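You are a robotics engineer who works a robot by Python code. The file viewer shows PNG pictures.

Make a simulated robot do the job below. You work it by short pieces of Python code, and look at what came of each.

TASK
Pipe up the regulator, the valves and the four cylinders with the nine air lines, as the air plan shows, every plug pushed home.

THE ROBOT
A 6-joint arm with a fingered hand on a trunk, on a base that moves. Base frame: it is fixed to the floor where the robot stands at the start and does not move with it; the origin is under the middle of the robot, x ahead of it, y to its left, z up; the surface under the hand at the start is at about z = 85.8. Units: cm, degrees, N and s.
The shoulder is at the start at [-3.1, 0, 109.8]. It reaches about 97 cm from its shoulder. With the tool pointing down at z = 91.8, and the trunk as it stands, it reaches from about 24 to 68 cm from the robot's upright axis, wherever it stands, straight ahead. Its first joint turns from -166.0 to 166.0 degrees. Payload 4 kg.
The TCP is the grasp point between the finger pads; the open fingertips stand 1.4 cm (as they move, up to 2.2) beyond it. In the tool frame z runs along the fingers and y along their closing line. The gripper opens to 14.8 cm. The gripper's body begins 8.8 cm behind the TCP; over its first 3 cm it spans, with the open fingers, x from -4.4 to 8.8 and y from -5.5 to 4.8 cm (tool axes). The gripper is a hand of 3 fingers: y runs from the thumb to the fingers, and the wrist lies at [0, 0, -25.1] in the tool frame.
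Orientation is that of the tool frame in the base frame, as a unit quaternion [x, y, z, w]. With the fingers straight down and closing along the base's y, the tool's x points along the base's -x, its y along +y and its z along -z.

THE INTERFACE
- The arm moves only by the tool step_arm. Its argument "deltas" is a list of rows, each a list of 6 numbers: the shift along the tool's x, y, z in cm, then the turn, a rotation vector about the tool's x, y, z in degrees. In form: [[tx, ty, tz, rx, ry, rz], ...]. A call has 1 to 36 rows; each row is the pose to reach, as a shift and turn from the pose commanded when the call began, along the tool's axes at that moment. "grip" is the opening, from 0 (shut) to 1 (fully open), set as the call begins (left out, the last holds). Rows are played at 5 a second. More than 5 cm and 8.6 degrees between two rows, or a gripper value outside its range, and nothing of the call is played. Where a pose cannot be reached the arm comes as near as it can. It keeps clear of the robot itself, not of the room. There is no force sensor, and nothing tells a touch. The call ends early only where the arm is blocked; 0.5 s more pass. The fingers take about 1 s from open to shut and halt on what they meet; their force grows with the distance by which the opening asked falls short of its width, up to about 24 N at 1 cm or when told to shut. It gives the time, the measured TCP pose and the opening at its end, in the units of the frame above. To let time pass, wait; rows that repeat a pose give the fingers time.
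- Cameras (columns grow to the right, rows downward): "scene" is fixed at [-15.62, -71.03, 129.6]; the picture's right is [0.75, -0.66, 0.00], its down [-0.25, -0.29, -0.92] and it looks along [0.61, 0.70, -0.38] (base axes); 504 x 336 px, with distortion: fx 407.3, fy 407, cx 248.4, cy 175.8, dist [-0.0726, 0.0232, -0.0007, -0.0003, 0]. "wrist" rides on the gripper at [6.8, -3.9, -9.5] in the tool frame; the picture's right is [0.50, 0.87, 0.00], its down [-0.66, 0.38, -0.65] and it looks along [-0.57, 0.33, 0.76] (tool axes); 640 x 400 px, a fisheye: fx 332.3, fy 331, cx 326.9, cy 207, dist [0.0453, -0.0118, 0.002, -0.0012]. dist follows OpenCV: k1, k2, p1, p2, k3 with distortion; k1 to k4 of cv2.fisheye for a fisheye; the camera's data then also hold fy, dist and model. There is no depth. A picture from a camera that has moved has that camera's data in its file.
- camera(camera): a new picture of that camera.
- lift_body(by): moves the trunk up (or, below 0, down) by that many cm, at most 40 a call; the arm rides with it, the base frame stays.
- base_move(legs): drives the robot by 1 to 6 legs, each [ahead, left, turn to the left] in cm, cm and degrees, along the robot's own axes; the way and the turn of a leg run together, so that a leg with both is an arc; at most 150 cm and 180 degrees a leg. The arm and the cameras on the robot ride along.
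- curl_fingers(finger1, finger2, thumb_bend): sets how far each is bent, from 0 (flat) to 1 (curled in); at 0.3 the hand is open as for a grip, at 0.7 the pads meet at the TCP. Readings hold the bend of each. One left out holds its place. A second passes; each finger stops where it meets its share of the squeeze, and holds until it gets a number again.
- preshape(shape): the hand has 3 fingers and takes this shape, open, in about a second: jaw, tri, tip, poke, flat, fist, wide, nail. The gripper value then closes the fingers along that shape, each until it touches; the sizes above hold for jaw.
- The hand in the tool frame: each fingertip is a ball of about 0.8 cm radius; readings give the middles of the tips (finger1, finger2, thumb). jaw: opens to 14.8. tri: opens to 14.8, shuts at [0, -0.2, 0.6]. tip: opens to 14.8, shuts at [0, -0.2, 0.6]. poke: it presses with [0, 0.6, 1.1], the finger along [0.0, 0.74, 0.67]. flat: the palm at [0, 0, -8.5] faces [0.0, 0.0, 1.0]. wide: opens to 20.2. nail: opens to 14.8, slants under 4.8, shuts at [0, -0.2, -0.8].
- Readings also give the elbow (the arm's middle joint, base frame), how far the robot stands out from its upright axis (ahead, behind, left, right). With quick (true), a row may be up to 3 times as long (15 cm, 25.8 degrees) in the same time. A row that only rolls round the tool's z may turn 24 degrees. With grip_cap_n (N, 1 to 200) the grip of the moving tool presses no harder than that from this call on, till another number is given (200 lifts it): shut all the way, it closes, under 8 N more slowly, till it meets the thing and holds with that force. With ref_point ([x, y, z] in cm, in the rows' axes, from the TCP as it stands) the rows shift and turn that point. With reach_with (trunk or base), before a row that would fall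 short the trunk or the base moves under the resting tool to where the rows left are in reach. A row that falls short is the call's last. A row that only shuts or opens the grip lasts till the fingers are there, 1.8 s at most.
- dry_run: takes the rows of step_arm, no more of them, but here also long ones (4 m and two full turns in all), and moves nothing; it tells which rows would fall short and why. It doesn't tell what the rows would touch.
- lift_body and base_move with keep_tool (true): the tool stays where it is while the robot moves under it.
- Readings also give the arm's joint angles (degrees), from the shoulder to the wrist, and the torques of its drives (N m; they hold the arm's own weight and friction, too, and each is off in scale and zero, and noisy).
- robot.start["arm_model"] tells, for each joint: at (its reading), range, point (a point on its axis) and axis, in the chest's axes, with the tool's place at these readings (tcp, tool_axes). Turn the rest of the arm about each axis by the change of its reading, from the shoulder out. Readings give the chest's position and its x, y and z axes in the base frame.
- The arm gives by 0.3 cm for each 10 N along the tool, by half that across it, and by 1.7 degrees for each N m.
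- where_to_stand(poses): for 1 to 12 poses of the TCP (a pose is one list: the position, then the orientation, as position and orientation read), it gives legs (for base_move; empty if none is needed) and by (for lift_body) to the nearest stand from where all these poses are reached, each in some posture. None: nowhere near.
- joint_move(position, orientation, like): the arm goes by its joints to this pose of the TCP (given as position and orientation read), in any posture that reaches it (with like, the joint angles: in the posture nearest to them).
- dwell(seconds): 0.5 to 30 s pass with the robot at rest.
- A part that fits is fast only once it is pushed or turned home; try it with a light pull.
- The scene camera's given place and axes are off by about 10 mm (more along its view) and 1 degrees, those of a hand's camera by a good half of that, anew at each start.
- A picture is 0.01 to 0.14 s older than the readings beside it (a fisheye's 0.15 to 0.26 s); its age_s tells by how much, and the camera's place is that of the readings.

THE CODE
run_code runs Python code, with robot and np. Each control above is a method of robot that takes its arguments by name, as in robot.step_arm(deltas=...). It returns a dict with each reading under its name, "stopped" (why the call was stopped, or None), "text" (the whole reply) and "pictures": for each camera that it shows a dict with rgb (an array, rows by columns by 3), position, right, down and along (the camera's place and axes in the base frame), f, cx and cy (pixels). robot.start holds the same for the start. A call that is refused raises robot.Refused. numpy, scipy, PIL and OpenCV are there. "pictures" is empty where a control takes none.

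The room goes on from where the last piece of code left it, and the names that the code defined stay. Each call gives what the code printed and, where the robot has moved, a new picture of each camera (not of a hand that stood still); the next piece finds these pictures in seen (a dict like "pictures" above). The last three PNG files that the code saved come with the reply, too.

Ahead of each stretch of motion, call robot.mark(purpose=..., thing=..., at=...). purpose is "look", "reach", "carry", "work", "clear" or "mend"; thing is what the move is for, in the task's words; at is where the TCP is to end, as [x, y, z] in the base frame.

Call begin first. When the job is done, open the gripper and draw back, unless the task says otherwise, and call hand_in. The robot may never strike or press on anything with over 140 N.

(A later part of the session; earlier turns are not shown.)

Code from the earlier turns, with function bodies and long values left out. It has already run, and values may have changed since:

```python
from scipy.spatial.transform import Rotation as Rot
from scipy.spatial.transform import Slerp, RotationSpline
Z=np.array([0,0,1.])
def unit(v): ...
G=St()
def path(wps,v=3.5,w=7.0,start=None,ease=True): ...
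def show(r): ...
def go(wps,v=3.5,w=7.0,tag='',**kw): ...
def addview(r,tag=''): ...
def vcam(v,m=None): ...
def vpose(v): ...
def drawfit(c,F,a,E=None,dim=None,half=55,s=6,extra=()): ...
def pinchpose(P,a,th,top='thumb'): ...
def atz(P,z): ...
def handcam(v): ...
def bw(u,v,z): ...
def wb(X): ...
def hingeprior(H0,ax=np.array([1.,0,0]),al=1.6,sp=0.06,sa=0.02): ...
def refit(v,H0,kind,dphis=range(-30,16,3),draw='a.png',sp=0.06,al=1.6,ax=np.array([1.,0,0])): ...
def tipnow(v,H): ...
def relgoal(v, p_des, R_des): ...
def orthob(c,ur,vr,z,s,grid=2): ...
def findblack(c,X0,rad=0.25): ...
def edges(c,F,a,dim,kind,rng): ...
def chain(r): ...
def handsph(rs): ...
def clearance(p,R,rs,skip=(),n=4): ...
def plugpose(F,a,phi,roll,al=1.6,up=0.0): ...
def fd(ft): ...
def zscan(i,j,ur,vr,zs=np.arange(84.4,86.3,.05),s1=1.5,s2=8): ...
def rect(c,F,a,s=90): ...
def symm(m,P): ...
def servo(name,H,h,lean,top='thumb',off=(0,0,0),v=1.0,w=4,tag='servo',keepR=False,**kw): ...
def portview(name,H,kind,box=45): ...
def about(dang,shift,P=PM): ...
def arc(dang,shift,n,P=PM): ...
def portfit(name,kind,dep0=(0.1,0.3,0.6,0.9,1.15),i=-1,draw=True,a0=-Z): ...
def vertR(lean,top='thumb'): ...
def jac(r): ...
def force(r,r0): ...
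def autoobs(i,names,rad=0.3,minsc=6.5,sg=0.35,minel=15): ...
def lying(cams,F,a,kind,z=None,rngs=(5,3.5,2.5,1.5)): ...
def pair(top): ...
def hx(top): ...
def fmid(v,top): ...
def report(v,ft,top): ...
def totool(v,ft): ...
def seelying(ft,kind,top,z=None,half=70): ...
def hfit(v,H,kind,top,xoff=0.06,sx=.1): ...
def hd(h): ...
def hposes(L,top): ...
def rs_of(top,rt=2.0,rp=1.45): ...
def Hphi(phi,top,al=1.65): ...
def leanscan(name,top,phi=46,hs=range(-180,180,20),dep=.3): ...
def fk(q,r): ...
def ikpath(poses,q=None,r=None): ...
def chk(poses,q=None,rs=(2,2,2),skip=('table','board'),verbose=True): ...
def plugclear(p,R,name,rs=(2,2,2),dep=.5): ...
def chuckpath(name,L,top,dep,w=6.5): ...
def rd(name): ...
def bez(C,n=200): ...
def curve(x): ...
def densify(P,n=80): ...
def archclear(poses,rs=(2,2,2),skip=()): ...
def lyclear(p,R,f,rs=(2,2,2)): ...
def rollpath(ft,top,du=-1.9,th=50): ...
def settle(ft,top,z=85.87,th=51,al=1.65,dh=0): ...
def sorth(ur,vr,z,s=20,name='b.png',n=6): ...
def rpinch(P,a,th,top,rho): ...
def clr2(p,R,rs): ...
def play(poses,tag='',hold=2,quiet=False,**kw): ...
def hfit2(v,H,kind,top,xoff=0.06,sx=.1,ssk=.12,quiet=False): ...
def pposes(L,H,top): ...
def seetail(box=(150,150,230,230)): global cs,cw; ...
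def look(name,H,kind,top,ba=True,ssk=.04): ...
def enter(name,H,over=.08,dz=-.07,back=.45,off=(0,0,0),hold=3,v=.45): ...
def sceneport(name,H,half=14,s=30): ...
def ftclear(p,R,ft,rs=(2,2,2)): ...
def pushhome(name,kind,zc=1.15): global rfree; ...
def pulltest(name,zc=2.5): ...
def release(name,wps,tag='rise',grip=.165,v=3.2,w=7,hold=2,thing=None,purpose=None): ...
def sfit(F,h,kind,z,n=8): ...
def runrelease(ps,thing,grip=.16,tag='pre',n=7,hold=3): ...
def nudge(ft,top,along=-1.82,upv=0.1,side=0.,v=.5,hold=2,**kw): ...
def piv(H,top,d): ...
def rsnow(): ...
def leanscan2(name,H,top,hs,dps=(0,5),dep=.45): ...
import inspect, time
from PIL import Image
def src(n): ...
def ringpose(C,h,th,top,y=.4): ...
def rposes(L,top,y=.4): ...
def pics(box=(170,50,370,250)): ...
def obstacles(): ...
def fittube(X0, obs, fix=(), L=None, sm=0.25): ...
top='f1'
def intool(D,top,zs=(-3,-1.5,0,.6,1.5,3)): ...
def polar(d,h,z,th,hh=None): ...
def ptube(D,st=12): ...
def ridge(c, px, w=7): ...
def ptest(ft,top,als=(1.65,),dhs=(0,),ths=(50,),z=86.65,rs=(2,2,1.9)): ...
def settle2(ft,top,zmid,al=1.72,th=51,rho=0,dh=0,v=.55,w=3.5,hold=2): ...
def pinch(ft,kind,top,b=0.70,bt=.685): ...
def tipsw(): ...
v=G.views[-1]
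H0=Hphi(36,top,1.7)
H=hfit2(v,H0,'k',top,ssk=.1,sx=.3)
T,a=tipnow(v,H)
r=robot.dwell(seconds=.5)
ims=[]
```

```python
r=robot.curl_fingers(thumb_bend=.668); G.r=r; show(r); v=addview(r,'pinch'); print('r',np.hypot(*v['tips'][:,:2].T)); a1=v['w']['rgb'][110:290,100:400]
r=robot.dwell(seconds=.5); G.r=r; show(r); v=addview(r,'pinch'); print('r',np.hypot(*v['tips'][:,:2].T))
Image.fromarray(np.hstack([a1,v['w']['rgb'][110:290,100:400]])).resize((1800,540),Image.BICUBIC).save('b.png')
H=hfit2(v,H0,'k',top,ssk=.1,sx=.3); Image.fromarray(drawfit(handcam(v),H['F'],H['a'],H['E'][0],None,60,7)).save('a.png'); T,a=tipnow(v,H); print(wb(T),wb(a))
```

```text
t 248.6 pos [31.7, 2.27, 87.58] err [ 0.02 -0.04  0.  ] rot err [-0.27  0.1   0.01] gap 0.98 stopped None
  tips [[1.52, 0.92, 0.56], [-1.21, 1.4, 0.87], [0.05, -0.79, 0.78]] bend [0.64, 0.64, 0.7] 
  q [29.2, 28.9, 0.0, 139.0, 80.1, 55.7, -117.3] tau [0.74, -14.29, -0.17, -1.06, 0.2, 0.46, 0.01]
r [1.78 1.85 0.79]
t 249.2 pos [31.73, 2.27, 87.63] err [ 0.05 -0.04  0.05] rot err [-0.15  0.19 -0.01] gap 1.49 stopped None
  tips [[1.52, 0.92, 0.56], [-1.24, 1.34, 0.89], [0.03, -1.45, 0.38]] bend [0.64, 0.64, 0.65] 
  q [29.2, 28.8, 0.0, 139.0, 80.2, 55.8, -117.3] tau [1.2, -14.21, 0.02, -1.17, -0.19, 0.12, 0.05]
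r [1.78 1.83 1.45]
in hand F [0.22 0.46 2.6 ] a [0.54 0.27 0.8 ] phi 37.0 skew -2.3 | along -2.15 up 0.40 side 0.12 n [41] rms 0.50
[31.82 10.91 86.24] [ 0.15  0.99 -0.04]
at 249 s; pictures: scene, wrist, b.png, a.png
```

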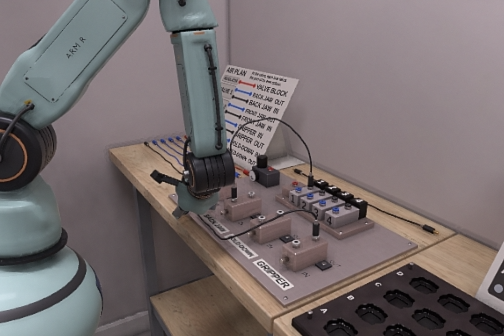

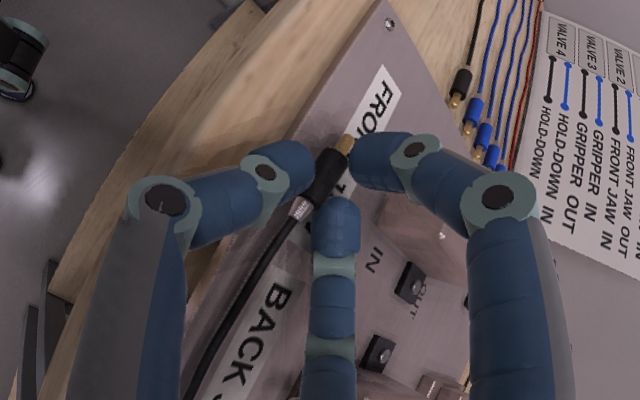

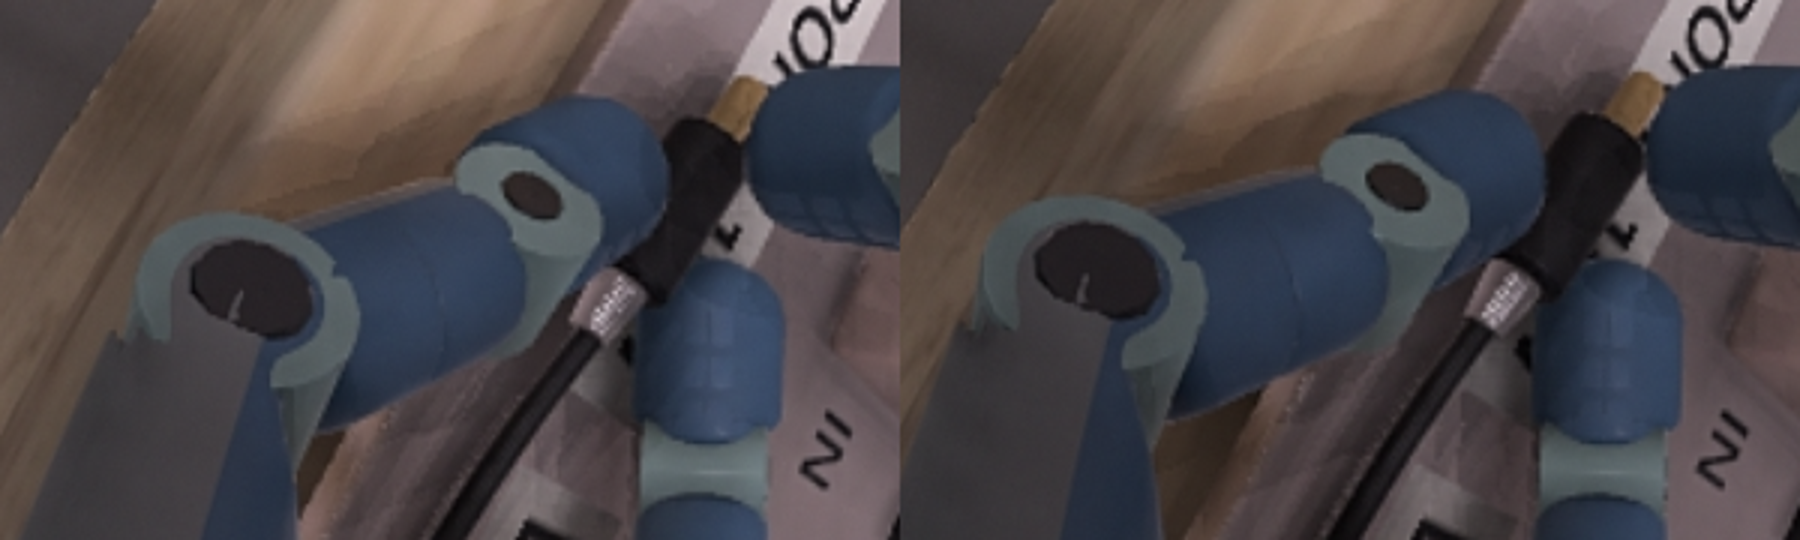

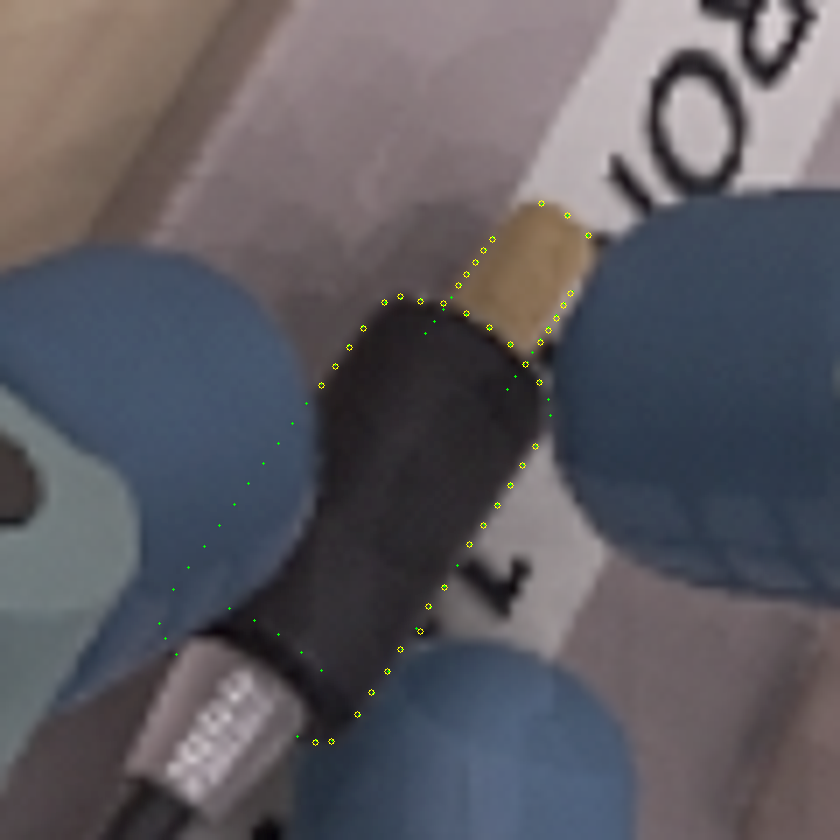

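```python
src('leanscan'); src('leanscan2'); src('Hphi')
p,R=vpose(v); ft=dict(F=p+R.apply(H['F']),a=unit(R.apply(H['a'])*[1,1,0])); print(wb(ft['F']),wb(ft['a']))
for dh in (0,-6):
  for th in (46,51):
    a=Rot.from_euler('z',dh,degrees=True).apply(ft['a']); pp=rpinch(atz(ft['F']-ft['a']*1.7,86.62),a,th,'thumb',0)
    print(dh,th,clearance(*pp,(1.9,1.9,1.9),skip=('board','table'),n=3),archclear([pp]),np.round(ikpath(path([pp]))[-1]))
for phi in (40,50): print(phi); leanscan('v3k','thumb',phi,hs=range(110,270,10))
```

```text
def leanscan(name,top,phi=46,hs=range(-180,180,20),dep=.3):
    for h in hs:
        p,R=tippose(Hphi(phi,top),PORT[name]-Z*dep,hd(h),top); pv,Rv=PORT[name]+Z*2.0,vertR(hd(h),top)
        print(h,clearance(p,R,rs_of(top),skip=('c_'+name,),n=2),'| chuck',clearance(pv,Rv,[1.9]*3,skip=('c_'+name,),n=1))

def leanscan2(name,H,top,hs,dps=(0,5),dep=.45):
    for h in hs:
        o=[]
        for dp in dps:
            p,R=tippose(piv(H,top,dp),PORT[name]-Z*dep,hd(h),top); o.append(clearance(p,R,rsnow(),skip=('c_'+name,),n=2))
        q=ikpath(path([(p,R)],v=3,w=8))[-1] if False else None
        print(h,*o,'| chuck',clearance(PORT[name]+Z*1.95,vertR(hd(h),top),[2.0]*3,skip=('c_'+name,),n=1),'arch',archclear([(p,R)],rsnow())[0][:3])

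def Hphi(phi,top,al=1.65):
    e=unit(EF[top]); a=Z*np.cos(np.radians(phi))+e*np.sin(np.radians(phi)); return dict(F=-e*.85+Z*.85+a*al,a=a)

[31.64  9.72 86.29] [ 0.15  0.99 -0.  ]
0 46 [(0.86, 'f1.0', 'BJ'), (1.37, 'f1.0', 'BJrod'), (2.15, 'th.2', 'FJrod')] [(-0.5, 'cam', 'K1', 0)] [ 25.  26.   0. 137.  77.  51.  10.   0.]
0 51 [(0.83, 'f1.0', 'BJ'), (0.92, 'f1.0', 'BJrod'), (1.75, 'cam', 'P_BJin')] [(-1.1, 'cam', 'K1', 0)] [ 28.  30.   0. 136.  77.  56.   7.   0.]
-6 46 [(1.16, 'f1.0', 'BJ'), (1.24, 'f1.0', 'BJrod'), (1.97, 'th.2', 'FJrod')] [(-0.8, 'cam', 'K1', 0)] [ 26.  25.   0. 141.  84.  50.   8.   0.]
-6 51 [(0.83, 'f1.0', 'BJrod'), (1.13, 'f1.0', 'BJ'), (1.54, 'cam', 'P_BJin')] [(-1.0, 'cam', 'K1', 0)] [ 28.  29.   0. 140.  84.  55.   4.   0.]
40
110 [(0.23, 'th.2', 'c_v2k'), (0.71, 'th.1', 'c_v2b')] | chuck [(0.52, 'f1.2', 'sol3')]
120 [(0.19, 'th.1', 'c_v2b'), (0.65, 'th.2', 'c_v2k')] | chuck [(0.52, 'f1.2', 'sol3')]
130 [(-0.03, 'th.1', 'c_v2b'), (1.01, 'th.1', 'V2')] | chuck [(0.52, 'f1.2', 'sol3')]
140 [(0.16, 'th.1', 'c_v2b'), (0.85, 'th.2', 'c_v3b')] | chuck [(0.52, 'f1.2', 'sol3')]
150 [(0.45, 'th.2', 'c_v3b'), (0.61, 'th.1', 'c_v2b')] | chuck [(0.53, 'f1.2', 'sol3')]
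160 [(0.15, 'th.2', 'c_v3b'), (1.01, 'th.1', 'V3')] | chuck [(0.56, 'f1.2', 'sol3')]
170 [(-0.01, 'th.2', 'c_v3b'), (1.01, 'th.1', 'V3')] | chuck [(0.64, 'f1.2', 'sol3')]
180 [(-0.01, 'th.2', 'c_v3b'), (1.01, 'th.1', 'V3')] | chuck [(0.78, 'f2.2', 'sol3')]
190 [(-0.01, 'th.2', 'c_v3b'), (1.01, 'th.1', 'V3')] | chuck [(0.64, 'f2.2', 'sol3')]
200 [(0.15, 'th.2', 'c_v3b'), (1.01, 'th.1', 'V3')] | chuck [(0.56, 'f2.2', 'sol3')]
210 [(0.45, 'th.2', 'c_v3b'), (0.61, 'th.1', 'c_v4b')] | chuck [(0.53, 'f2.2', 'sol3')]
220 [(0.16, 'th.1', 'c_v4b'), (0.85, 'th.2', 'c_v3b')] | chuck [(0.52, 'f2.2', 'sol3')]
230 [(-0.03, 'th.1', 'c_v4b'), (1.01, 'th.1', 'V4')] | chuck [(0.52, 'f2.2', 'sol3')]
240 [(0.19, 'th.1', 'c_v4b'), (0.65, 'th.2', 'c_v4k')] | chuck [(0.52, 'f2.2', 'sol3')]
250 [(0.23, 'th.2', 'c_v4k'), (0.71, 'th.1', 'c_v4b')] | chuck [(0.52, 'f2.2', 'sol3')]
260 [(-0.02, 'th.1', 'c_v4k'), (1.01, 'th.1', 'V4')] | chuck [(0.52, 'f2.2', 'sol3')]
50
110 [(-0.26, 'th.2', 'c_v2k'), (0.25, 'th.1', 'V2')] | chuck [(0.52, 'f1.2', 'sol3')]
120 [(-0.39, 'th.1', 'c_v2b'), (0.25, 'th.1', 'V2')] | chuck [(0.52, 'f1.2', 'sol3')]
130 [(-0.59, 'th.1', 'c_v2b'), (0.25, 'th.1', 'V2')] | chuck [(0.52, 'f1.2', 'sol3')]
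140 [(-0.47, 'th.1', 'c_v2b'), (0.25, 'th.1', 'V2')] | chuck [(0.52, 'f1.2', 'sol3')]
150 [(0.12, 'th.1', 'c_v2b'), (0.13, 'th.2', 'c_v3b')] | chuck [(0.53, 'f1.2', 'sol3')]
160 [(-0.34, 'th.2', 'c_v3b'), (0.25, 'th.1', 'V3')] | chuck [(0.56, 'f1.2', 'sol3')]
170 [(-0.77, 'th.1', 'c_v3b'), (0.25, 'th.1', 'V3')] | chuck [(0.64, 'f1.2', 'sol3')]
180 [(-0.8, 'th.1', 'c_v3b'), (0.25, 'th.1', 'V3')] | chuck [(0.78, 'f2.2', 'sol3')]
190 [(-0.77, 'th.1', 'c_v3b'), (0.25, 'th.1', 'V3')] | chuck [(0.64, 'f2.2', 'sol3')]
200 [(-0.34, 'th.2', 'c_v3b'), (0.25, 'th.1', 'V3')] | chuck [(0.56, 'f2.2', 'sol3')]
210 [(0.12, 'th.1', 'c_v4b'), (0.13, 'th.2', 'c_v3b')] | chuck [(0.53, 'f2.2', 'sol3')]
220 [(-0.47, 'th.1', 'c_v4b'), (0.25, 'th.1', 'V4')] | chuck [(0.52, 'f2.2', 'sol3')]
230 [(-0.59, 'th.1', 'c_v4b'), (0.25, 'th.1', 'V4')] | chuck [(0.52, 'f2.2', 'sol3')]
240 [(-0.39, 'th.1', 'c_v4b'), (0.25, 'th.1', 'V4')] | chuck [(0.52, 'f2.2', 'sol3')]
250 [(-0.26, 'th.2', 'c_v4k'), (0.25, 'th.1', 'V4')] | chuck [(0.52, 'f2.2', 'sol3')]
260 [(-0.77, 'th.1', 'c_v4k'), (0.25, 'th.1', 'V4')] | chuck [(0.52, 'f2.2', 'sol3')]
at 249 s; pictures: none, as the robot has not moved
```

```python
top='thumb'
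P=wb(ft['F']-ft['a']*1.7); h=81
p1,R1=pinchpose(bw(P[0]-.6,P[1]+.8,89.8),hd(h),38,'f1'); p3,R3=pinchpose(bw(P[0]-.6,P[1]+1.0,89.6),hd(h),38,'thumb'); p4,R4=pinchpose(bw(P[0]-.1,P[1]-.1,87.5),hd(h),48,'thumb')
pm=(p1+p3)/2+Z*.3+bw(-.6,.6,0); Rm=Slerp([0,1],Rot.concatenate([R1,R3]))(.5)
ps=[(G.p,G.R)]*2+path([(p1,R1),(pm,Rm),(p3,R3),(p4,R4)],v=2,w=8.3)
Q=chk(ps,skip=()); print([archclear([q])[0][:2] for q in ps[::2]]); print([clearance(*q,(2,2,2),n=1)[0] for q in ps[2::2]])
```

```text
rows 21 end q [ 27.  26.   0. 137.  76.  54.  10.] min margin [135.  89.  99.   6.  84.  59.  54.] min q6 43 max step 11 err 0.01 clear ((-0.18, 'f2.2', 'board'), 0)
[(4.5, 'palm'), (4.0, 'f2.0'), (4.0, 'palm'), (4.9, 'palm'), (5.7, 'palm'), (5.1, 'palm'), (4.5, 'palm'), (4.1, 'palm'), (3.2, 'cam'), (0.7, 'cam'), (-1.1, 'cam')]
[(0.81, 'f2.2', 'board'), (2.47, 'f2.2', 'FJrod'), (2.81, 'f2.2', 'board'), (2.69, 'f2.2', 'board'), (2.6, 'f2.1', 'board'), (2.62, 'f2.2', 'board'), (2.23, 'f1.1', 'FJ'), (2.05, 'f1.1', 'FJ'), (2.21, 'f1.2', 'FJrod'), (0.7, 'f1.2', 'board')]
at 249 s; pictures: none, as the robot has not moved
```

```python
p4,R4=pinchpose(bw(P[0]-.1,P[1]-.1,87.4),hd(h),46,'thumb')
ps=[(G.p,G.R)]*2+path([(p1,R1),(pm,Rm),(p3,R3),(p4,R4)],v=2,w=8.3)
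robot.mark(purpose='mend',thing='free plug of the black air line of GRIPPER OUT',at=ps[-1][0].tolist())
r=play(ps,tag='pre',hold=2,grip=.15)
ft=seelying(ft,'k',top,86.33); tipsw(); pics((150,130,330,260))
```

```text
t 253.9 pos [32.35, 2.75, 88.47] err [ 0.14 -0.01  0.08] rot err [-0.16 -0.07 -0.38] gap 2.24 stopped None
  tips [[1.52, 0.92, 0.56], [-1.64, 0.99, 0.52], [0.06, -1.88, 0.69]] bend [0.64, 0.64, 0.64] 
  q [25.6, 24.6, 0.0, 137.9, 76.3, 51.3, 11.5] tau [0.85, -15.32, -0.24, -1.47, 0.2, 0.53, -0.02]
lying [31.36  9.68 86.29] heading 84.1 phi 43.3 skew -3.4 | along -1.83 up 1.00 side -0.10 n [47] rms 0.72
tips [[32.84, 7.65, 87.33], [29.71, 8.09, 87.31], [31.72, 9.9, 89.25]]
at 254 s; pictures: scene, wrist, a.png, w.png, s.png
```

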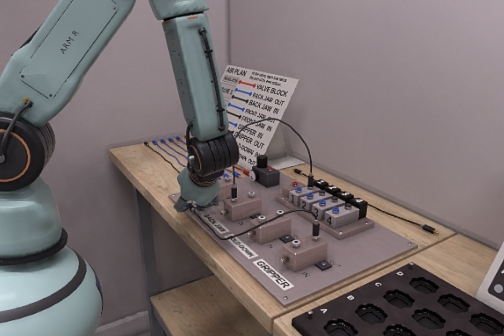

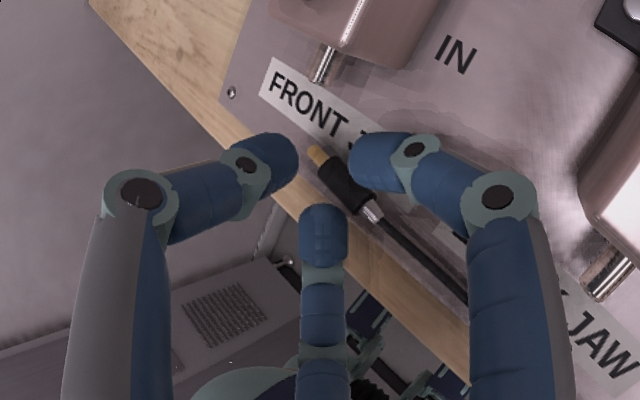

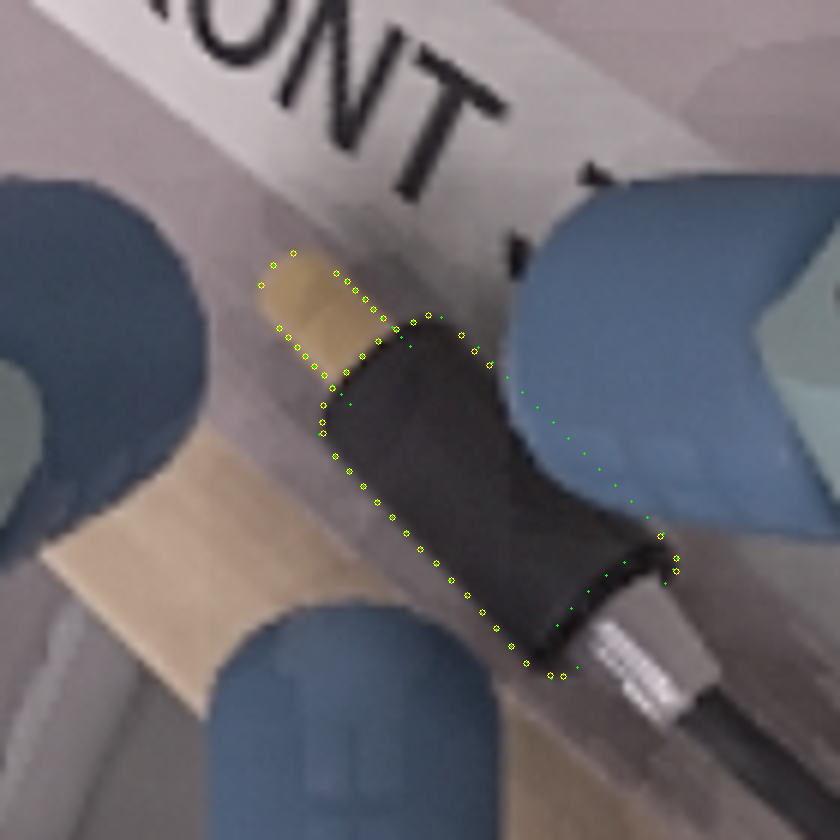

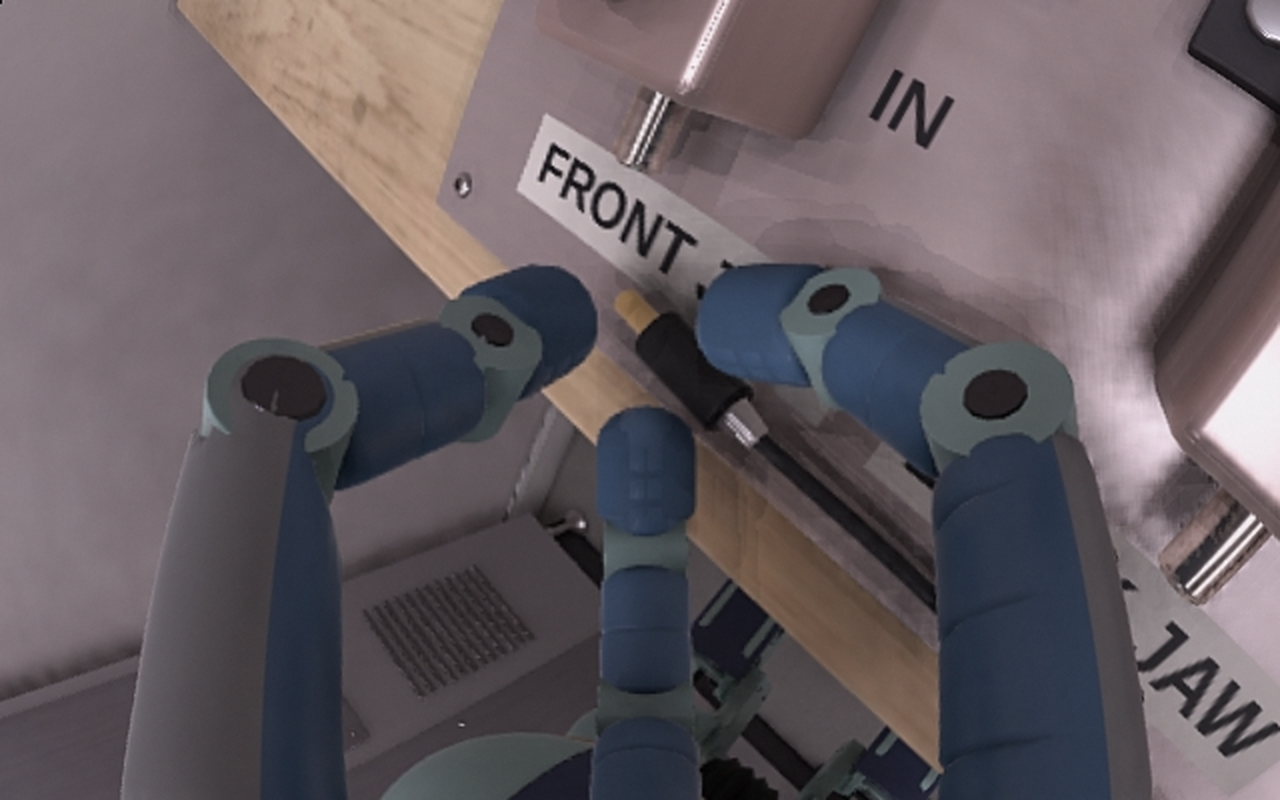

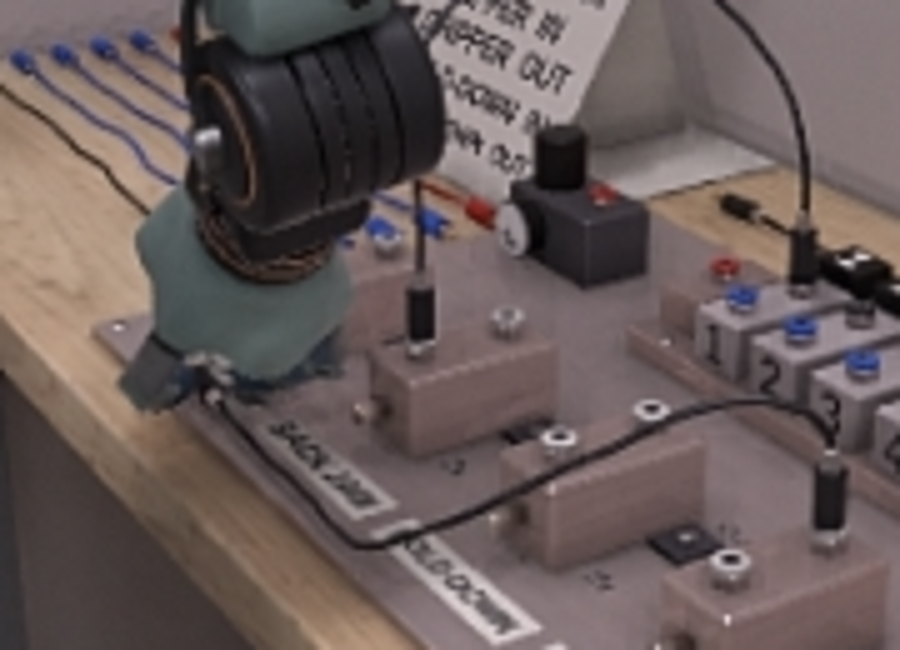

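```python
r0=G.r
r=settle2(ft,top,ft['F'][2]+.17,al=1.75,th=48,dh=-1)
ft=seelying(ft,'k',top,86.3); tipsw(); print('force',force(G.r,r0))
```

```text
settle [-0.1   0.04 -0.85]
t 255.7 pos [32.11, 2.68, 87.71] err [-0.   -0.13  0.16] rot err [-0.    0.14 -0.15] gap 2.28 stopped None
  tips [[1.58, 0.82, 0.53], [-1.57, 0.94, 0.54], [0.06, -1.88, 0.69]] bend [0.65, 0.65, 0.64] 
  q [26.5, 27.7, 0.0, 135.9, 74.1, 53.8, 9.7] tau [0.99, -14.86, -0.04, -1.24, 0.01, 0.17, 0.0]
lying [31.31  9.75 86.21] heading 83.5 phi 41.3 skew -0.2 | along -1.92 up 0.36 side -0.12 n [54] rms 0.85
tips [[32.78, 7.68, 86.63], [29.64, 7.98, 86.55], [31.5, 9.77, 88.54]]
force [0.72 0.77 1.33]
at 256 s; pictures: scene, wrist, a.png
```

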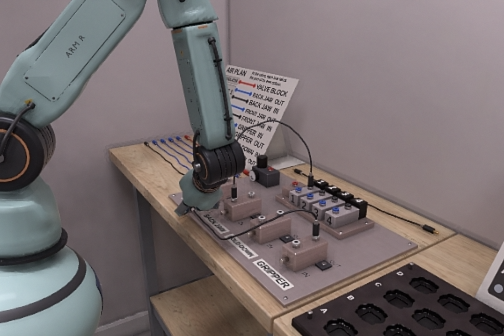

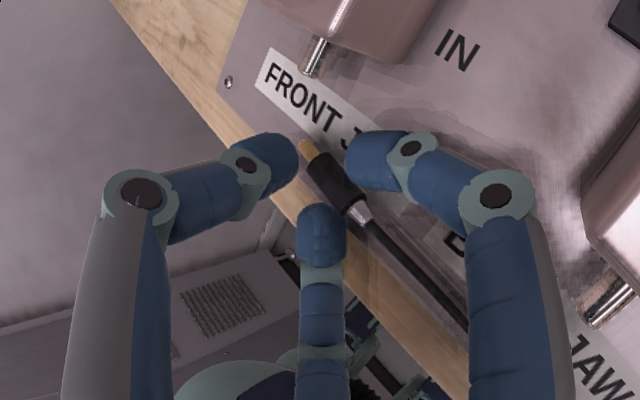

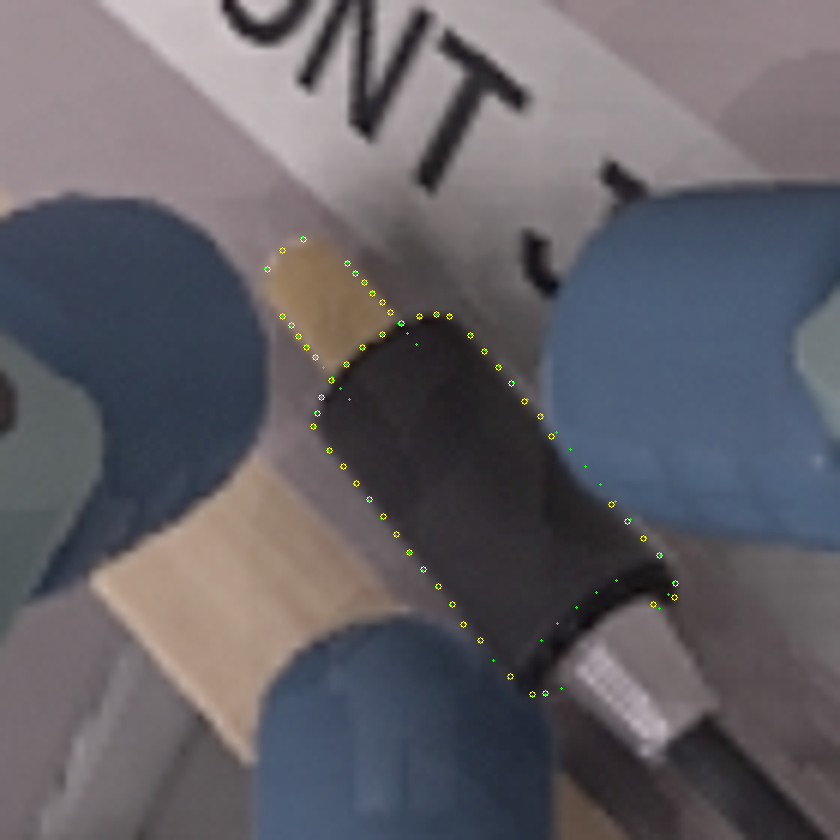

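```python
H=pinch(ft,'k',top); tipsw(); print('force',force(G.r,r0))
```

```text
t 257.0 pos [32.19, 2.84, 87.63] err [0.08 0.03 0.08] rot err [0.11 0.18 0.01] gap 1.44 stopped None
  tips [[1.5, 0.66, 0.81], [-0.79, 0.45, 0.74], [0.06, -1.88, 0.69]] bend [0.64, 0.69, 0.64] 
  q [26.4, 27.7, 0.0, 135.9, 74.2, 53.8, 9.8] tau [0.62, -14.64, -0.09, -1.91, 0.09, 0.42, -0.01]
r [1.64 0.91 1.88]
in hand F [ 0.17 -0.36  2.15] a [-0.03 -0.65  0.76] phi 40.2 skew -1.5 | along -1.64 up 0.18 side -0.14 n [35] rms 0.78
tips [[32.8, 8.13, 86.58], [30.54, 8.48, 86.79], [31.56, 9.89, 88.55]]
force [ 0.05 -0.25  0.92]
at 257 s; pictures: scene, wrist, a.png
```

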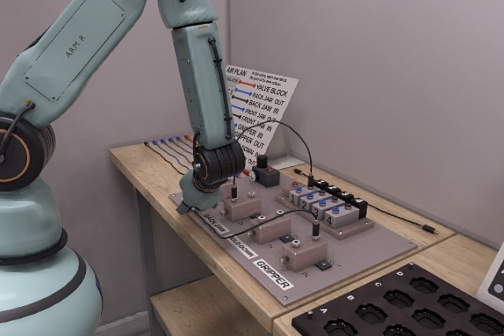

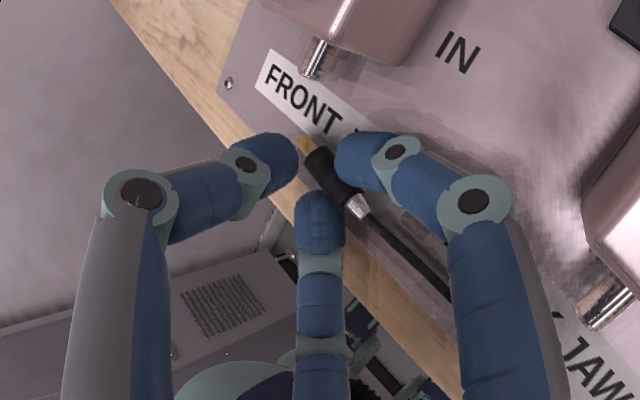

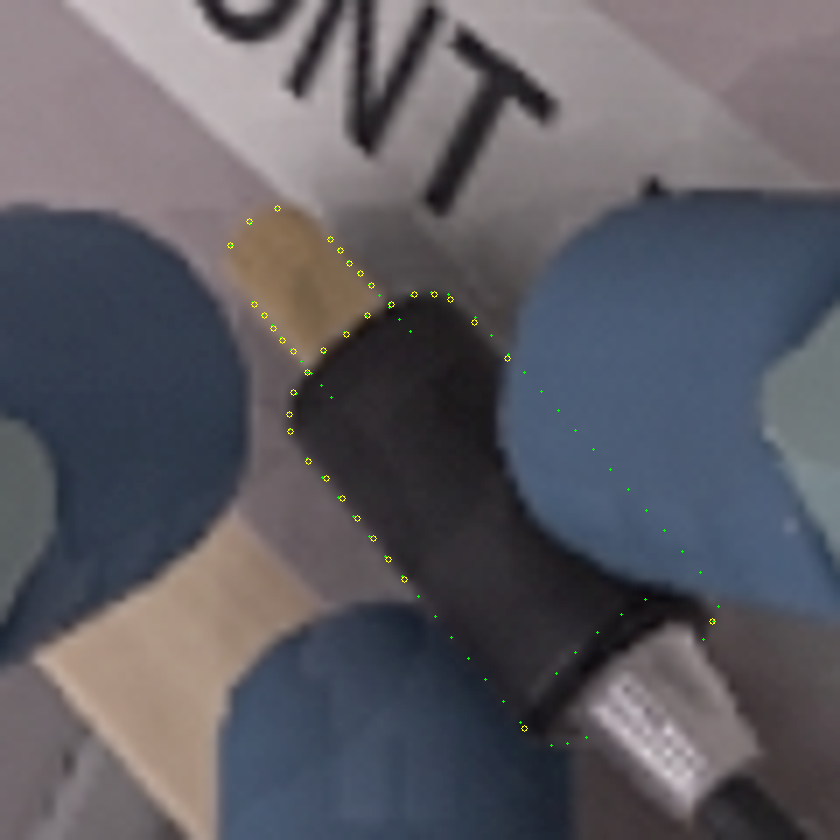

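```python
ps=path([(G.p+bw(-.25,0,1.0),G.R)]+pposes([(29.8,6.8,91,84,42)],H,top),v=1.1,w=4)
Q=chk(ps); print(archclear(ps))
robot.mark(purpose='carry',thing='black air line from GRIPPER OUT to valve 3',at=ps[-1][0].tolist())
r=play(ps,tag='lift',hold=1); v=G.views[-1]; print('r',np.hypot(*v['tips'][:,:2].T))
H=hfit2(v,H,'k',top,ssk=.08); Image.fromarray(drawfit(handcam(v),H['F'],H['a'],H['E'][0],None,60,7)).save('a.png')
```

```text
rows 6 end q [ 27.  16.   0. 139.  65.  51.  21.] min margin [137.  91.  99.   8.  90.  61. 151.] min q6 51 max step 3 err 0.01 clear ((0.94, 'f1.0', 'BJ'), 0)
[(-0.8, 'cam', 'K1', 1)]
t 258.9 pos [30.28, 1.73, 92.18] err [-0.01 -0.02  0.05] rot err [ 0.11  0.07 -0.04] gap 1.79 stopped None
  tips [[1.67, 0.82, 0.86], [-0.55, 0.21, 0.52], [0.06, -1.88, 0.69]] bend [0.63, 0.71, 0.64] 
  q [27.0, 15.6, 0.0, 139.1, 64.8, 51.4, 21.2] tau [0.56, -13.19, 0.1, -3.45, 0.17, 0.55, -0.08]
r [1.86 0.59 1.88]
in hand F [ 0.66 -0.35  2.19] a [ 0.04 -0.66  0.75] phi 41.2 skew 2.1 | along -1.70 up 0.34 side 0.04 n [39] rms 0.65
at 259 s; pictures: scene, wrist, a.png
```

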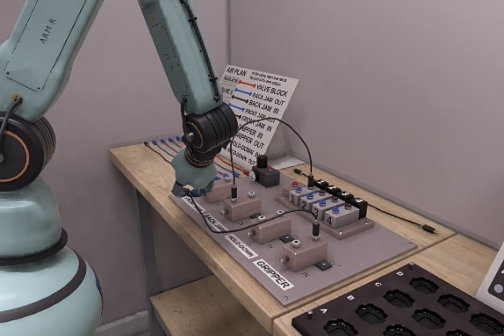

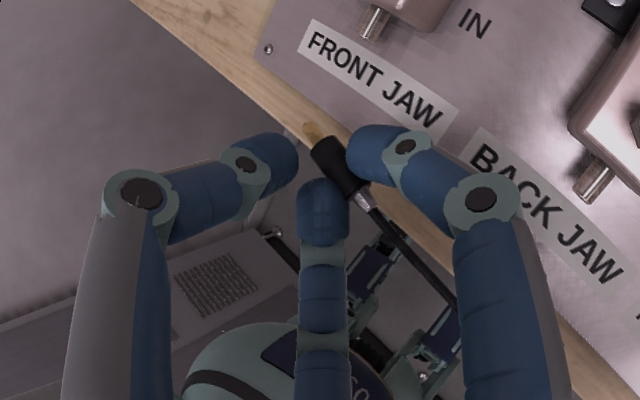

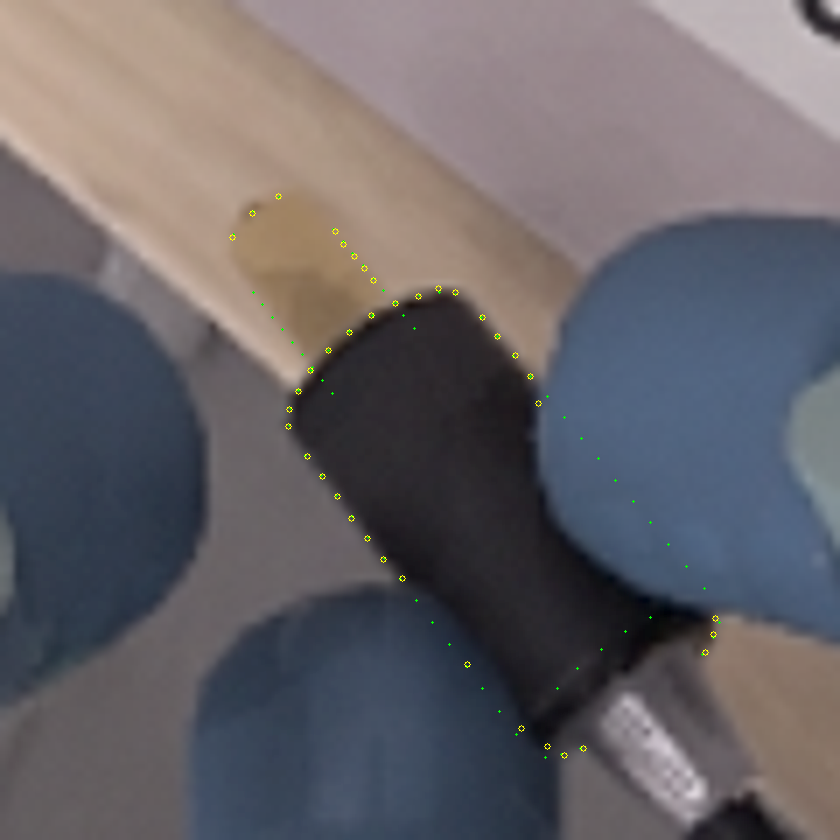

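```python
ps=path(pposes([(31.3,8.1,87.2,84,44)],H,top),v=1.3,w=4); Q=chk(ps,skip=())
robot.mark(purpose='mend',thing='even out the pinch on the black plug',at=ps[-1][0].tolist())
r=play(ps,tag='low',hold=1)
r=robot.curl_fingers(finger1=.70,finger2=.672); G.r=r; show(r); v=addview(r,'even'); print('r',np.hypot(*v['tips'][:,:2].T))
H=hfit2(v,H,'k',top,ssk=.08); Image.fromarray(drawfit(handcam(v),H['F'],H['a'],H['E'][0],None,60,7)).save('a.png')
```

```text
rows 5 end q [ 25.  24.   0. 137.  72.  50.  13.] min margin [137.  94.  99.   8.  92.  64. 152.] min q6 50 max step 2 err 0.01 clear ((0.62, 'f1.2', 'board'), 4)
t 260.4 pos [31.65, 2.81, 88.33] err [ 0.05 -0.02 -0.07] rot err [ 0.14  0.12 -0.13] gap 1.79 stopped None
  tips [[1.67, 0.82, 0.86], [-0.55, 0.21, 0.52], [0.06, -1.88, 0.69]] bend [0.63, 0.71, 0.64] 
  q [25.0, 23.8, 0.0, 137.6, 72.6, 50.2, 12.8] tau [1.13, -14.83, -0.19, -2.05, 0.19, 0.73, 0.04]
t 261.6 pos [31.64, 2.8, 88.35] err [ 0.04 -0.03 -0.05] rot err [ 0.12  0.02 -0.18] gap 0.62 stopped None
  tips [[0.37, 0.23, 0.35], [-1.21, 0.63, 0.7], [0.06, -1.88, 0.69]] bend [0.72, 0.67, 0.64] 
  q [25.0, 23.8, 0.0, 137.6, 72.6, 50.2, 12.8] tau [0.96, -14.83, -0.19, -2.01, 0.1, 0.54, 0.07]
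r [0.44 1.36 1.88]
in hand F [ 0.08 -0.17  2.43] a [ 0.02 -0.81  0.59] phi 53.7 skew 1.4 | along -1.62 up 1.18 side 0.46 n [7] rms 0.23
at 262 s; pictures: scene, wrist, a.png
```

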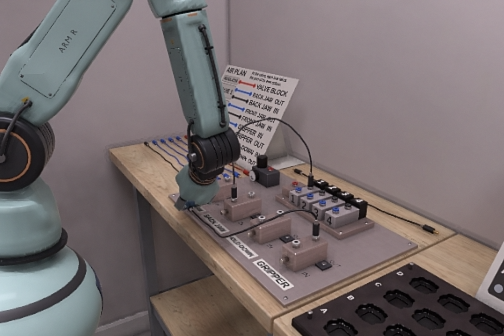

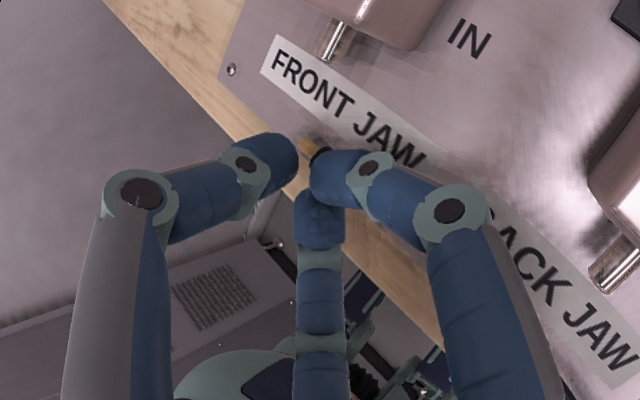

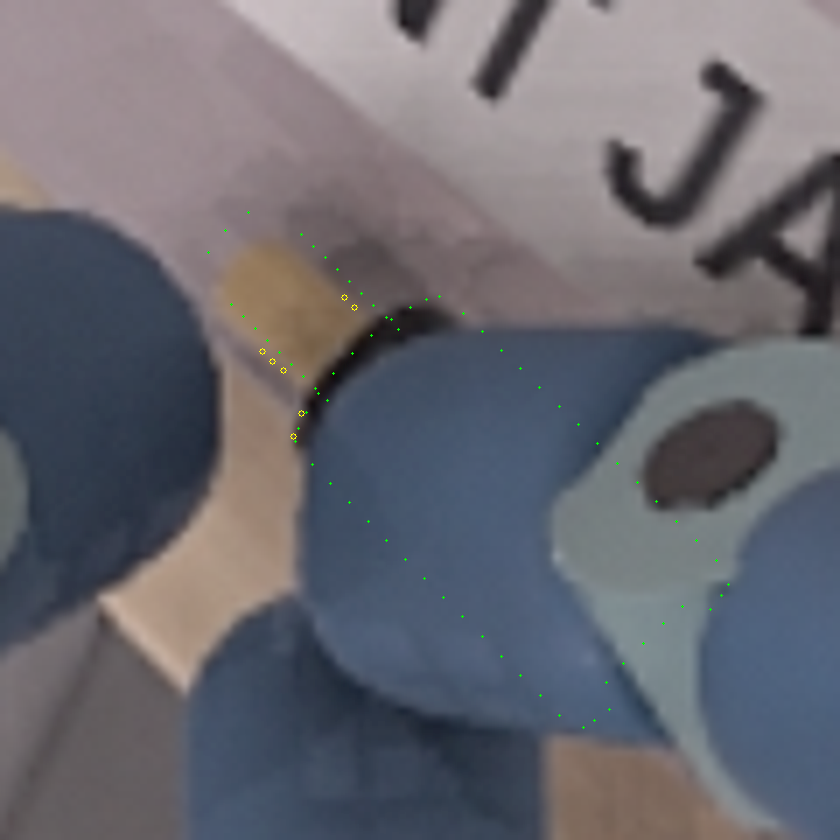

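```python
robot.mark(purpose='mend',thing='free plug of the black air line of GRIPPER OUT',at=G.p.tolist())
r=play([(G.p,G.R)],tag='open',hold=2,grip=.15)
c=vcam(G.views[-1]); ft=seelying(dict(F=bw(31.0,9.6,86.3),a=hd(84)),'k',top,86.3); tipsw(); ptest(ft,top,ths=(48,))
```

```text
t 262.9 pos [31.65, 2.81, 88.33] err [ 0.05 -0.02 -0.07] rot err [ 0.12  0.02 -0.18] gap 2.23 stopped None
  tips [[1.86, 1.02, 0.55], [-1.56, 0.9, 0.68], [0.06, -1.88, 0.69]] bend [0.63, 0.64, 0.64] 
  q [25.0, 23.8, 0.0, 137.6, 72.6, 50.2, 12.7] tau [0.85, -14.78, -0.13, -2.05, 0.06, 0.6, 0.05]
lying [30.64 10.04 86.3 ] heading 87.4 phi 45.6 skew -3.5 | along -2.26 up 0.93 side -0.29 n [47] rms 0.48
tips [[32.52, 7.5, 87.25], [29.14, 8.04, 87.24], [30.96, 9.86, 89.17]]
1.65 0 48 [30.57  8.39 86.31] [(1.27, 'f1.0', 'BJ'), (1.8, 'f1.0', 'BJrod'), (2.46, 'f1.2', 'FJrod')] [ 26.  28.   0. 135.  71.  54.  10.   0.]
at 263 s; pictures: scene, wrist, a.png
```

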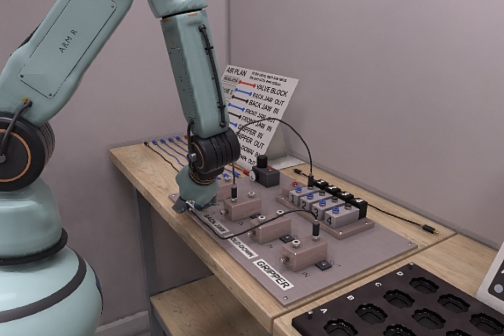

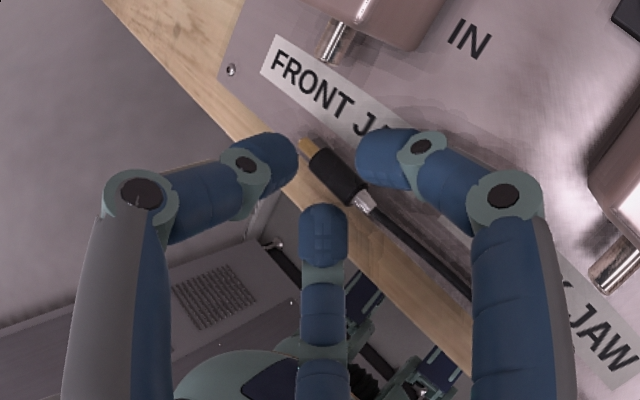

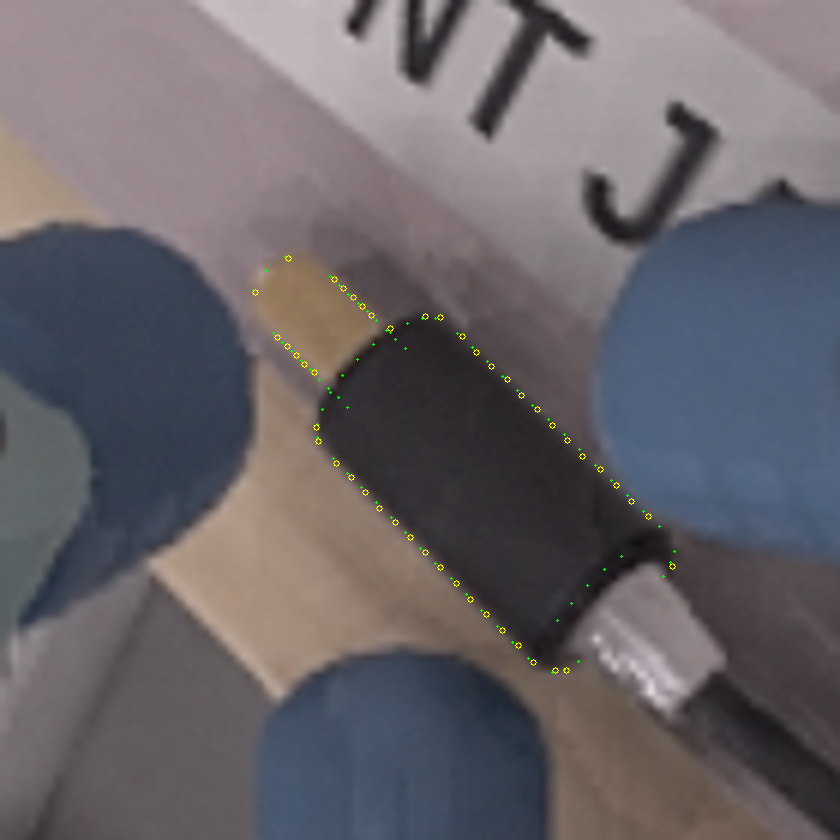

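```python
def smid(v,top):
    m=fmid(v,top); h=hx(top); return m-h*(m@h)
def settle2(ft,top,zmid,al=1.72,th=51,rho=0,dh=0,v=.55,w=3.5,hold=2,thing='plug of the air line',purpose='reach'):
    vw=G.views[-1]; a=Rot.from_euler('z',dh,degrees=True).apply(ft['a']); _,R=rpinch(ft['F'],a,th,top,rho)
    p=atz(ft['F']-ft['a']*al,zmid)-R.apply(smid(vw,top)); pg,Rg=relgoal(vw,p,R); d=pg-G.p; print('settle',wb(d))
    wps=[(pg,Rg)]
    if d[2]<-.6: wps=[(pg-Z*d[2]*.55,Rg),(pg,Rg)]
    robot.mark(purpose=purpose,thing=thing,at=pg.tolist())
    return go(wps,v=v,w=w,tag='settle',hold=hold)
r0=G.r
r=settle2(ft,top,86.6,al=1.85,th=48,rho=-3,dh=-1,purpose='mend')
ft=seelying(ft,'k',top,86.3); tipsw(); print('force',force(G.r,r0))
```

```text
settle [-0.2   0.33 -0.63]
t 264.2 pos [31.44, 3.12, 87.75] err [-0.02 -0.07 -0.02] rot err [ 0.24 -0.12 -0.04] gap 2.18 stopped None
  tips [[1.75, 1.03, 0.56], [-1.56, 0.9, 0.68], [0.06, -1.88, 0.69]] bend [0.64, 0.64, 0.64] 
  q [26.2, 27.1, 0.0, 137.3, 74.7, 53.6, 4.5] tau [0.78, -15.67, -0.08, -1.54, 0.06, 0.66, 0.07]
lying [30.61  9.99 86.22] heading 87.8 phi 41.3 skew -1.4 | along -1.81 up 0.36 side -0.12 n [56] rms 0.75
tips [[32.28, 7.99, 86.68], [29.0, 8.37, 86.53], [30.62, 10.14, 88.67]]
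force [ 0.34  0.31 -0.75]
at 264 s; pictures: scene, wrist, a.png
```

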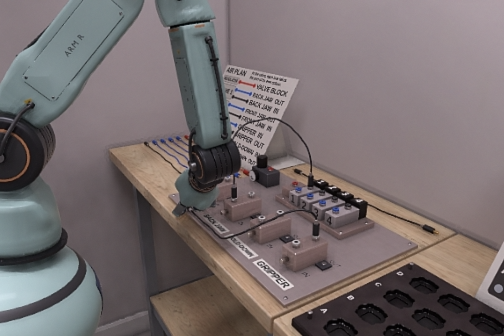

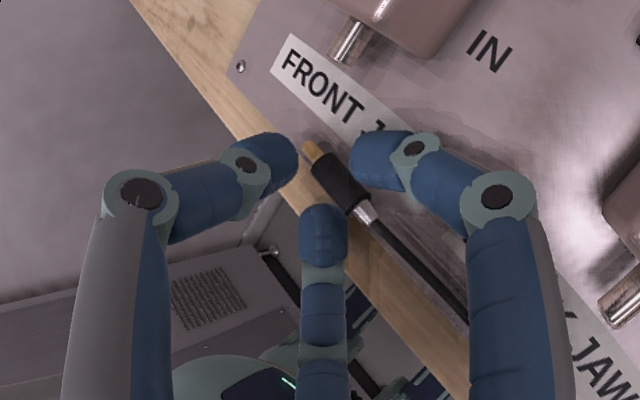

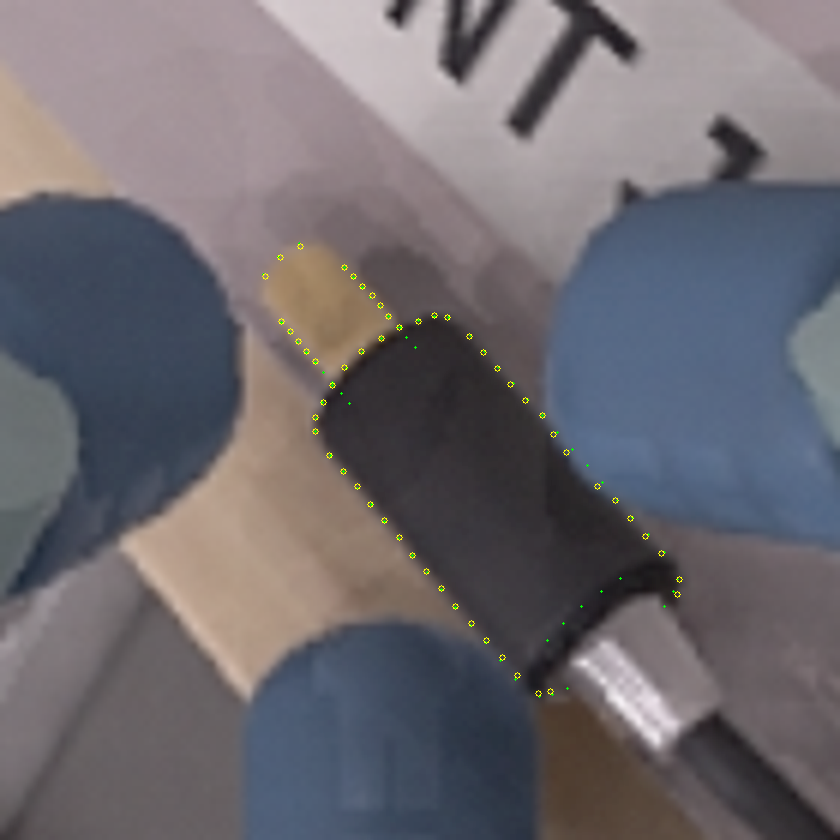

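```python
H=pinch(ft,'k',top); tipsw(); print('force',force(G.r,r0))
```

```text
t 265.4 pos [31.44, 3.12, 87.76] err [-0.02 -0.07 -0.01] rot err [ 0.24 -0.12 -0.04] gap 1.3 stopped None
  tips [[1.44, 0.35, 0.89], [-0.7, 0.33, 0.56], [0.06, -1.88, 0.69]] bend [0.65, 0.7, 0.64] 
  q [26.2, 27.1, 0.0, 137.3, 74.7, 53.6, 4.6] tau [0.9, -15.19, -0.17, -1.57, 0.05, 0.72, 0.01]
r [1.48 0.77 1.88]
in hand F [ 0.16 -0.41  2.22] a [-0.14 -0.68  0.72] phi 43.2 skew -8.3 | along -1.61 up 0.48 side 0.02 n [40] rms 0.72
tips [[32.0, 8.71, 86.96], [29.84, 8.61, 87.08], [30.62, 10.14, 88.67]]
force [ 0.37  0.05 -0.72]
at 266 s; pictures: scene, wrist, a.png
```

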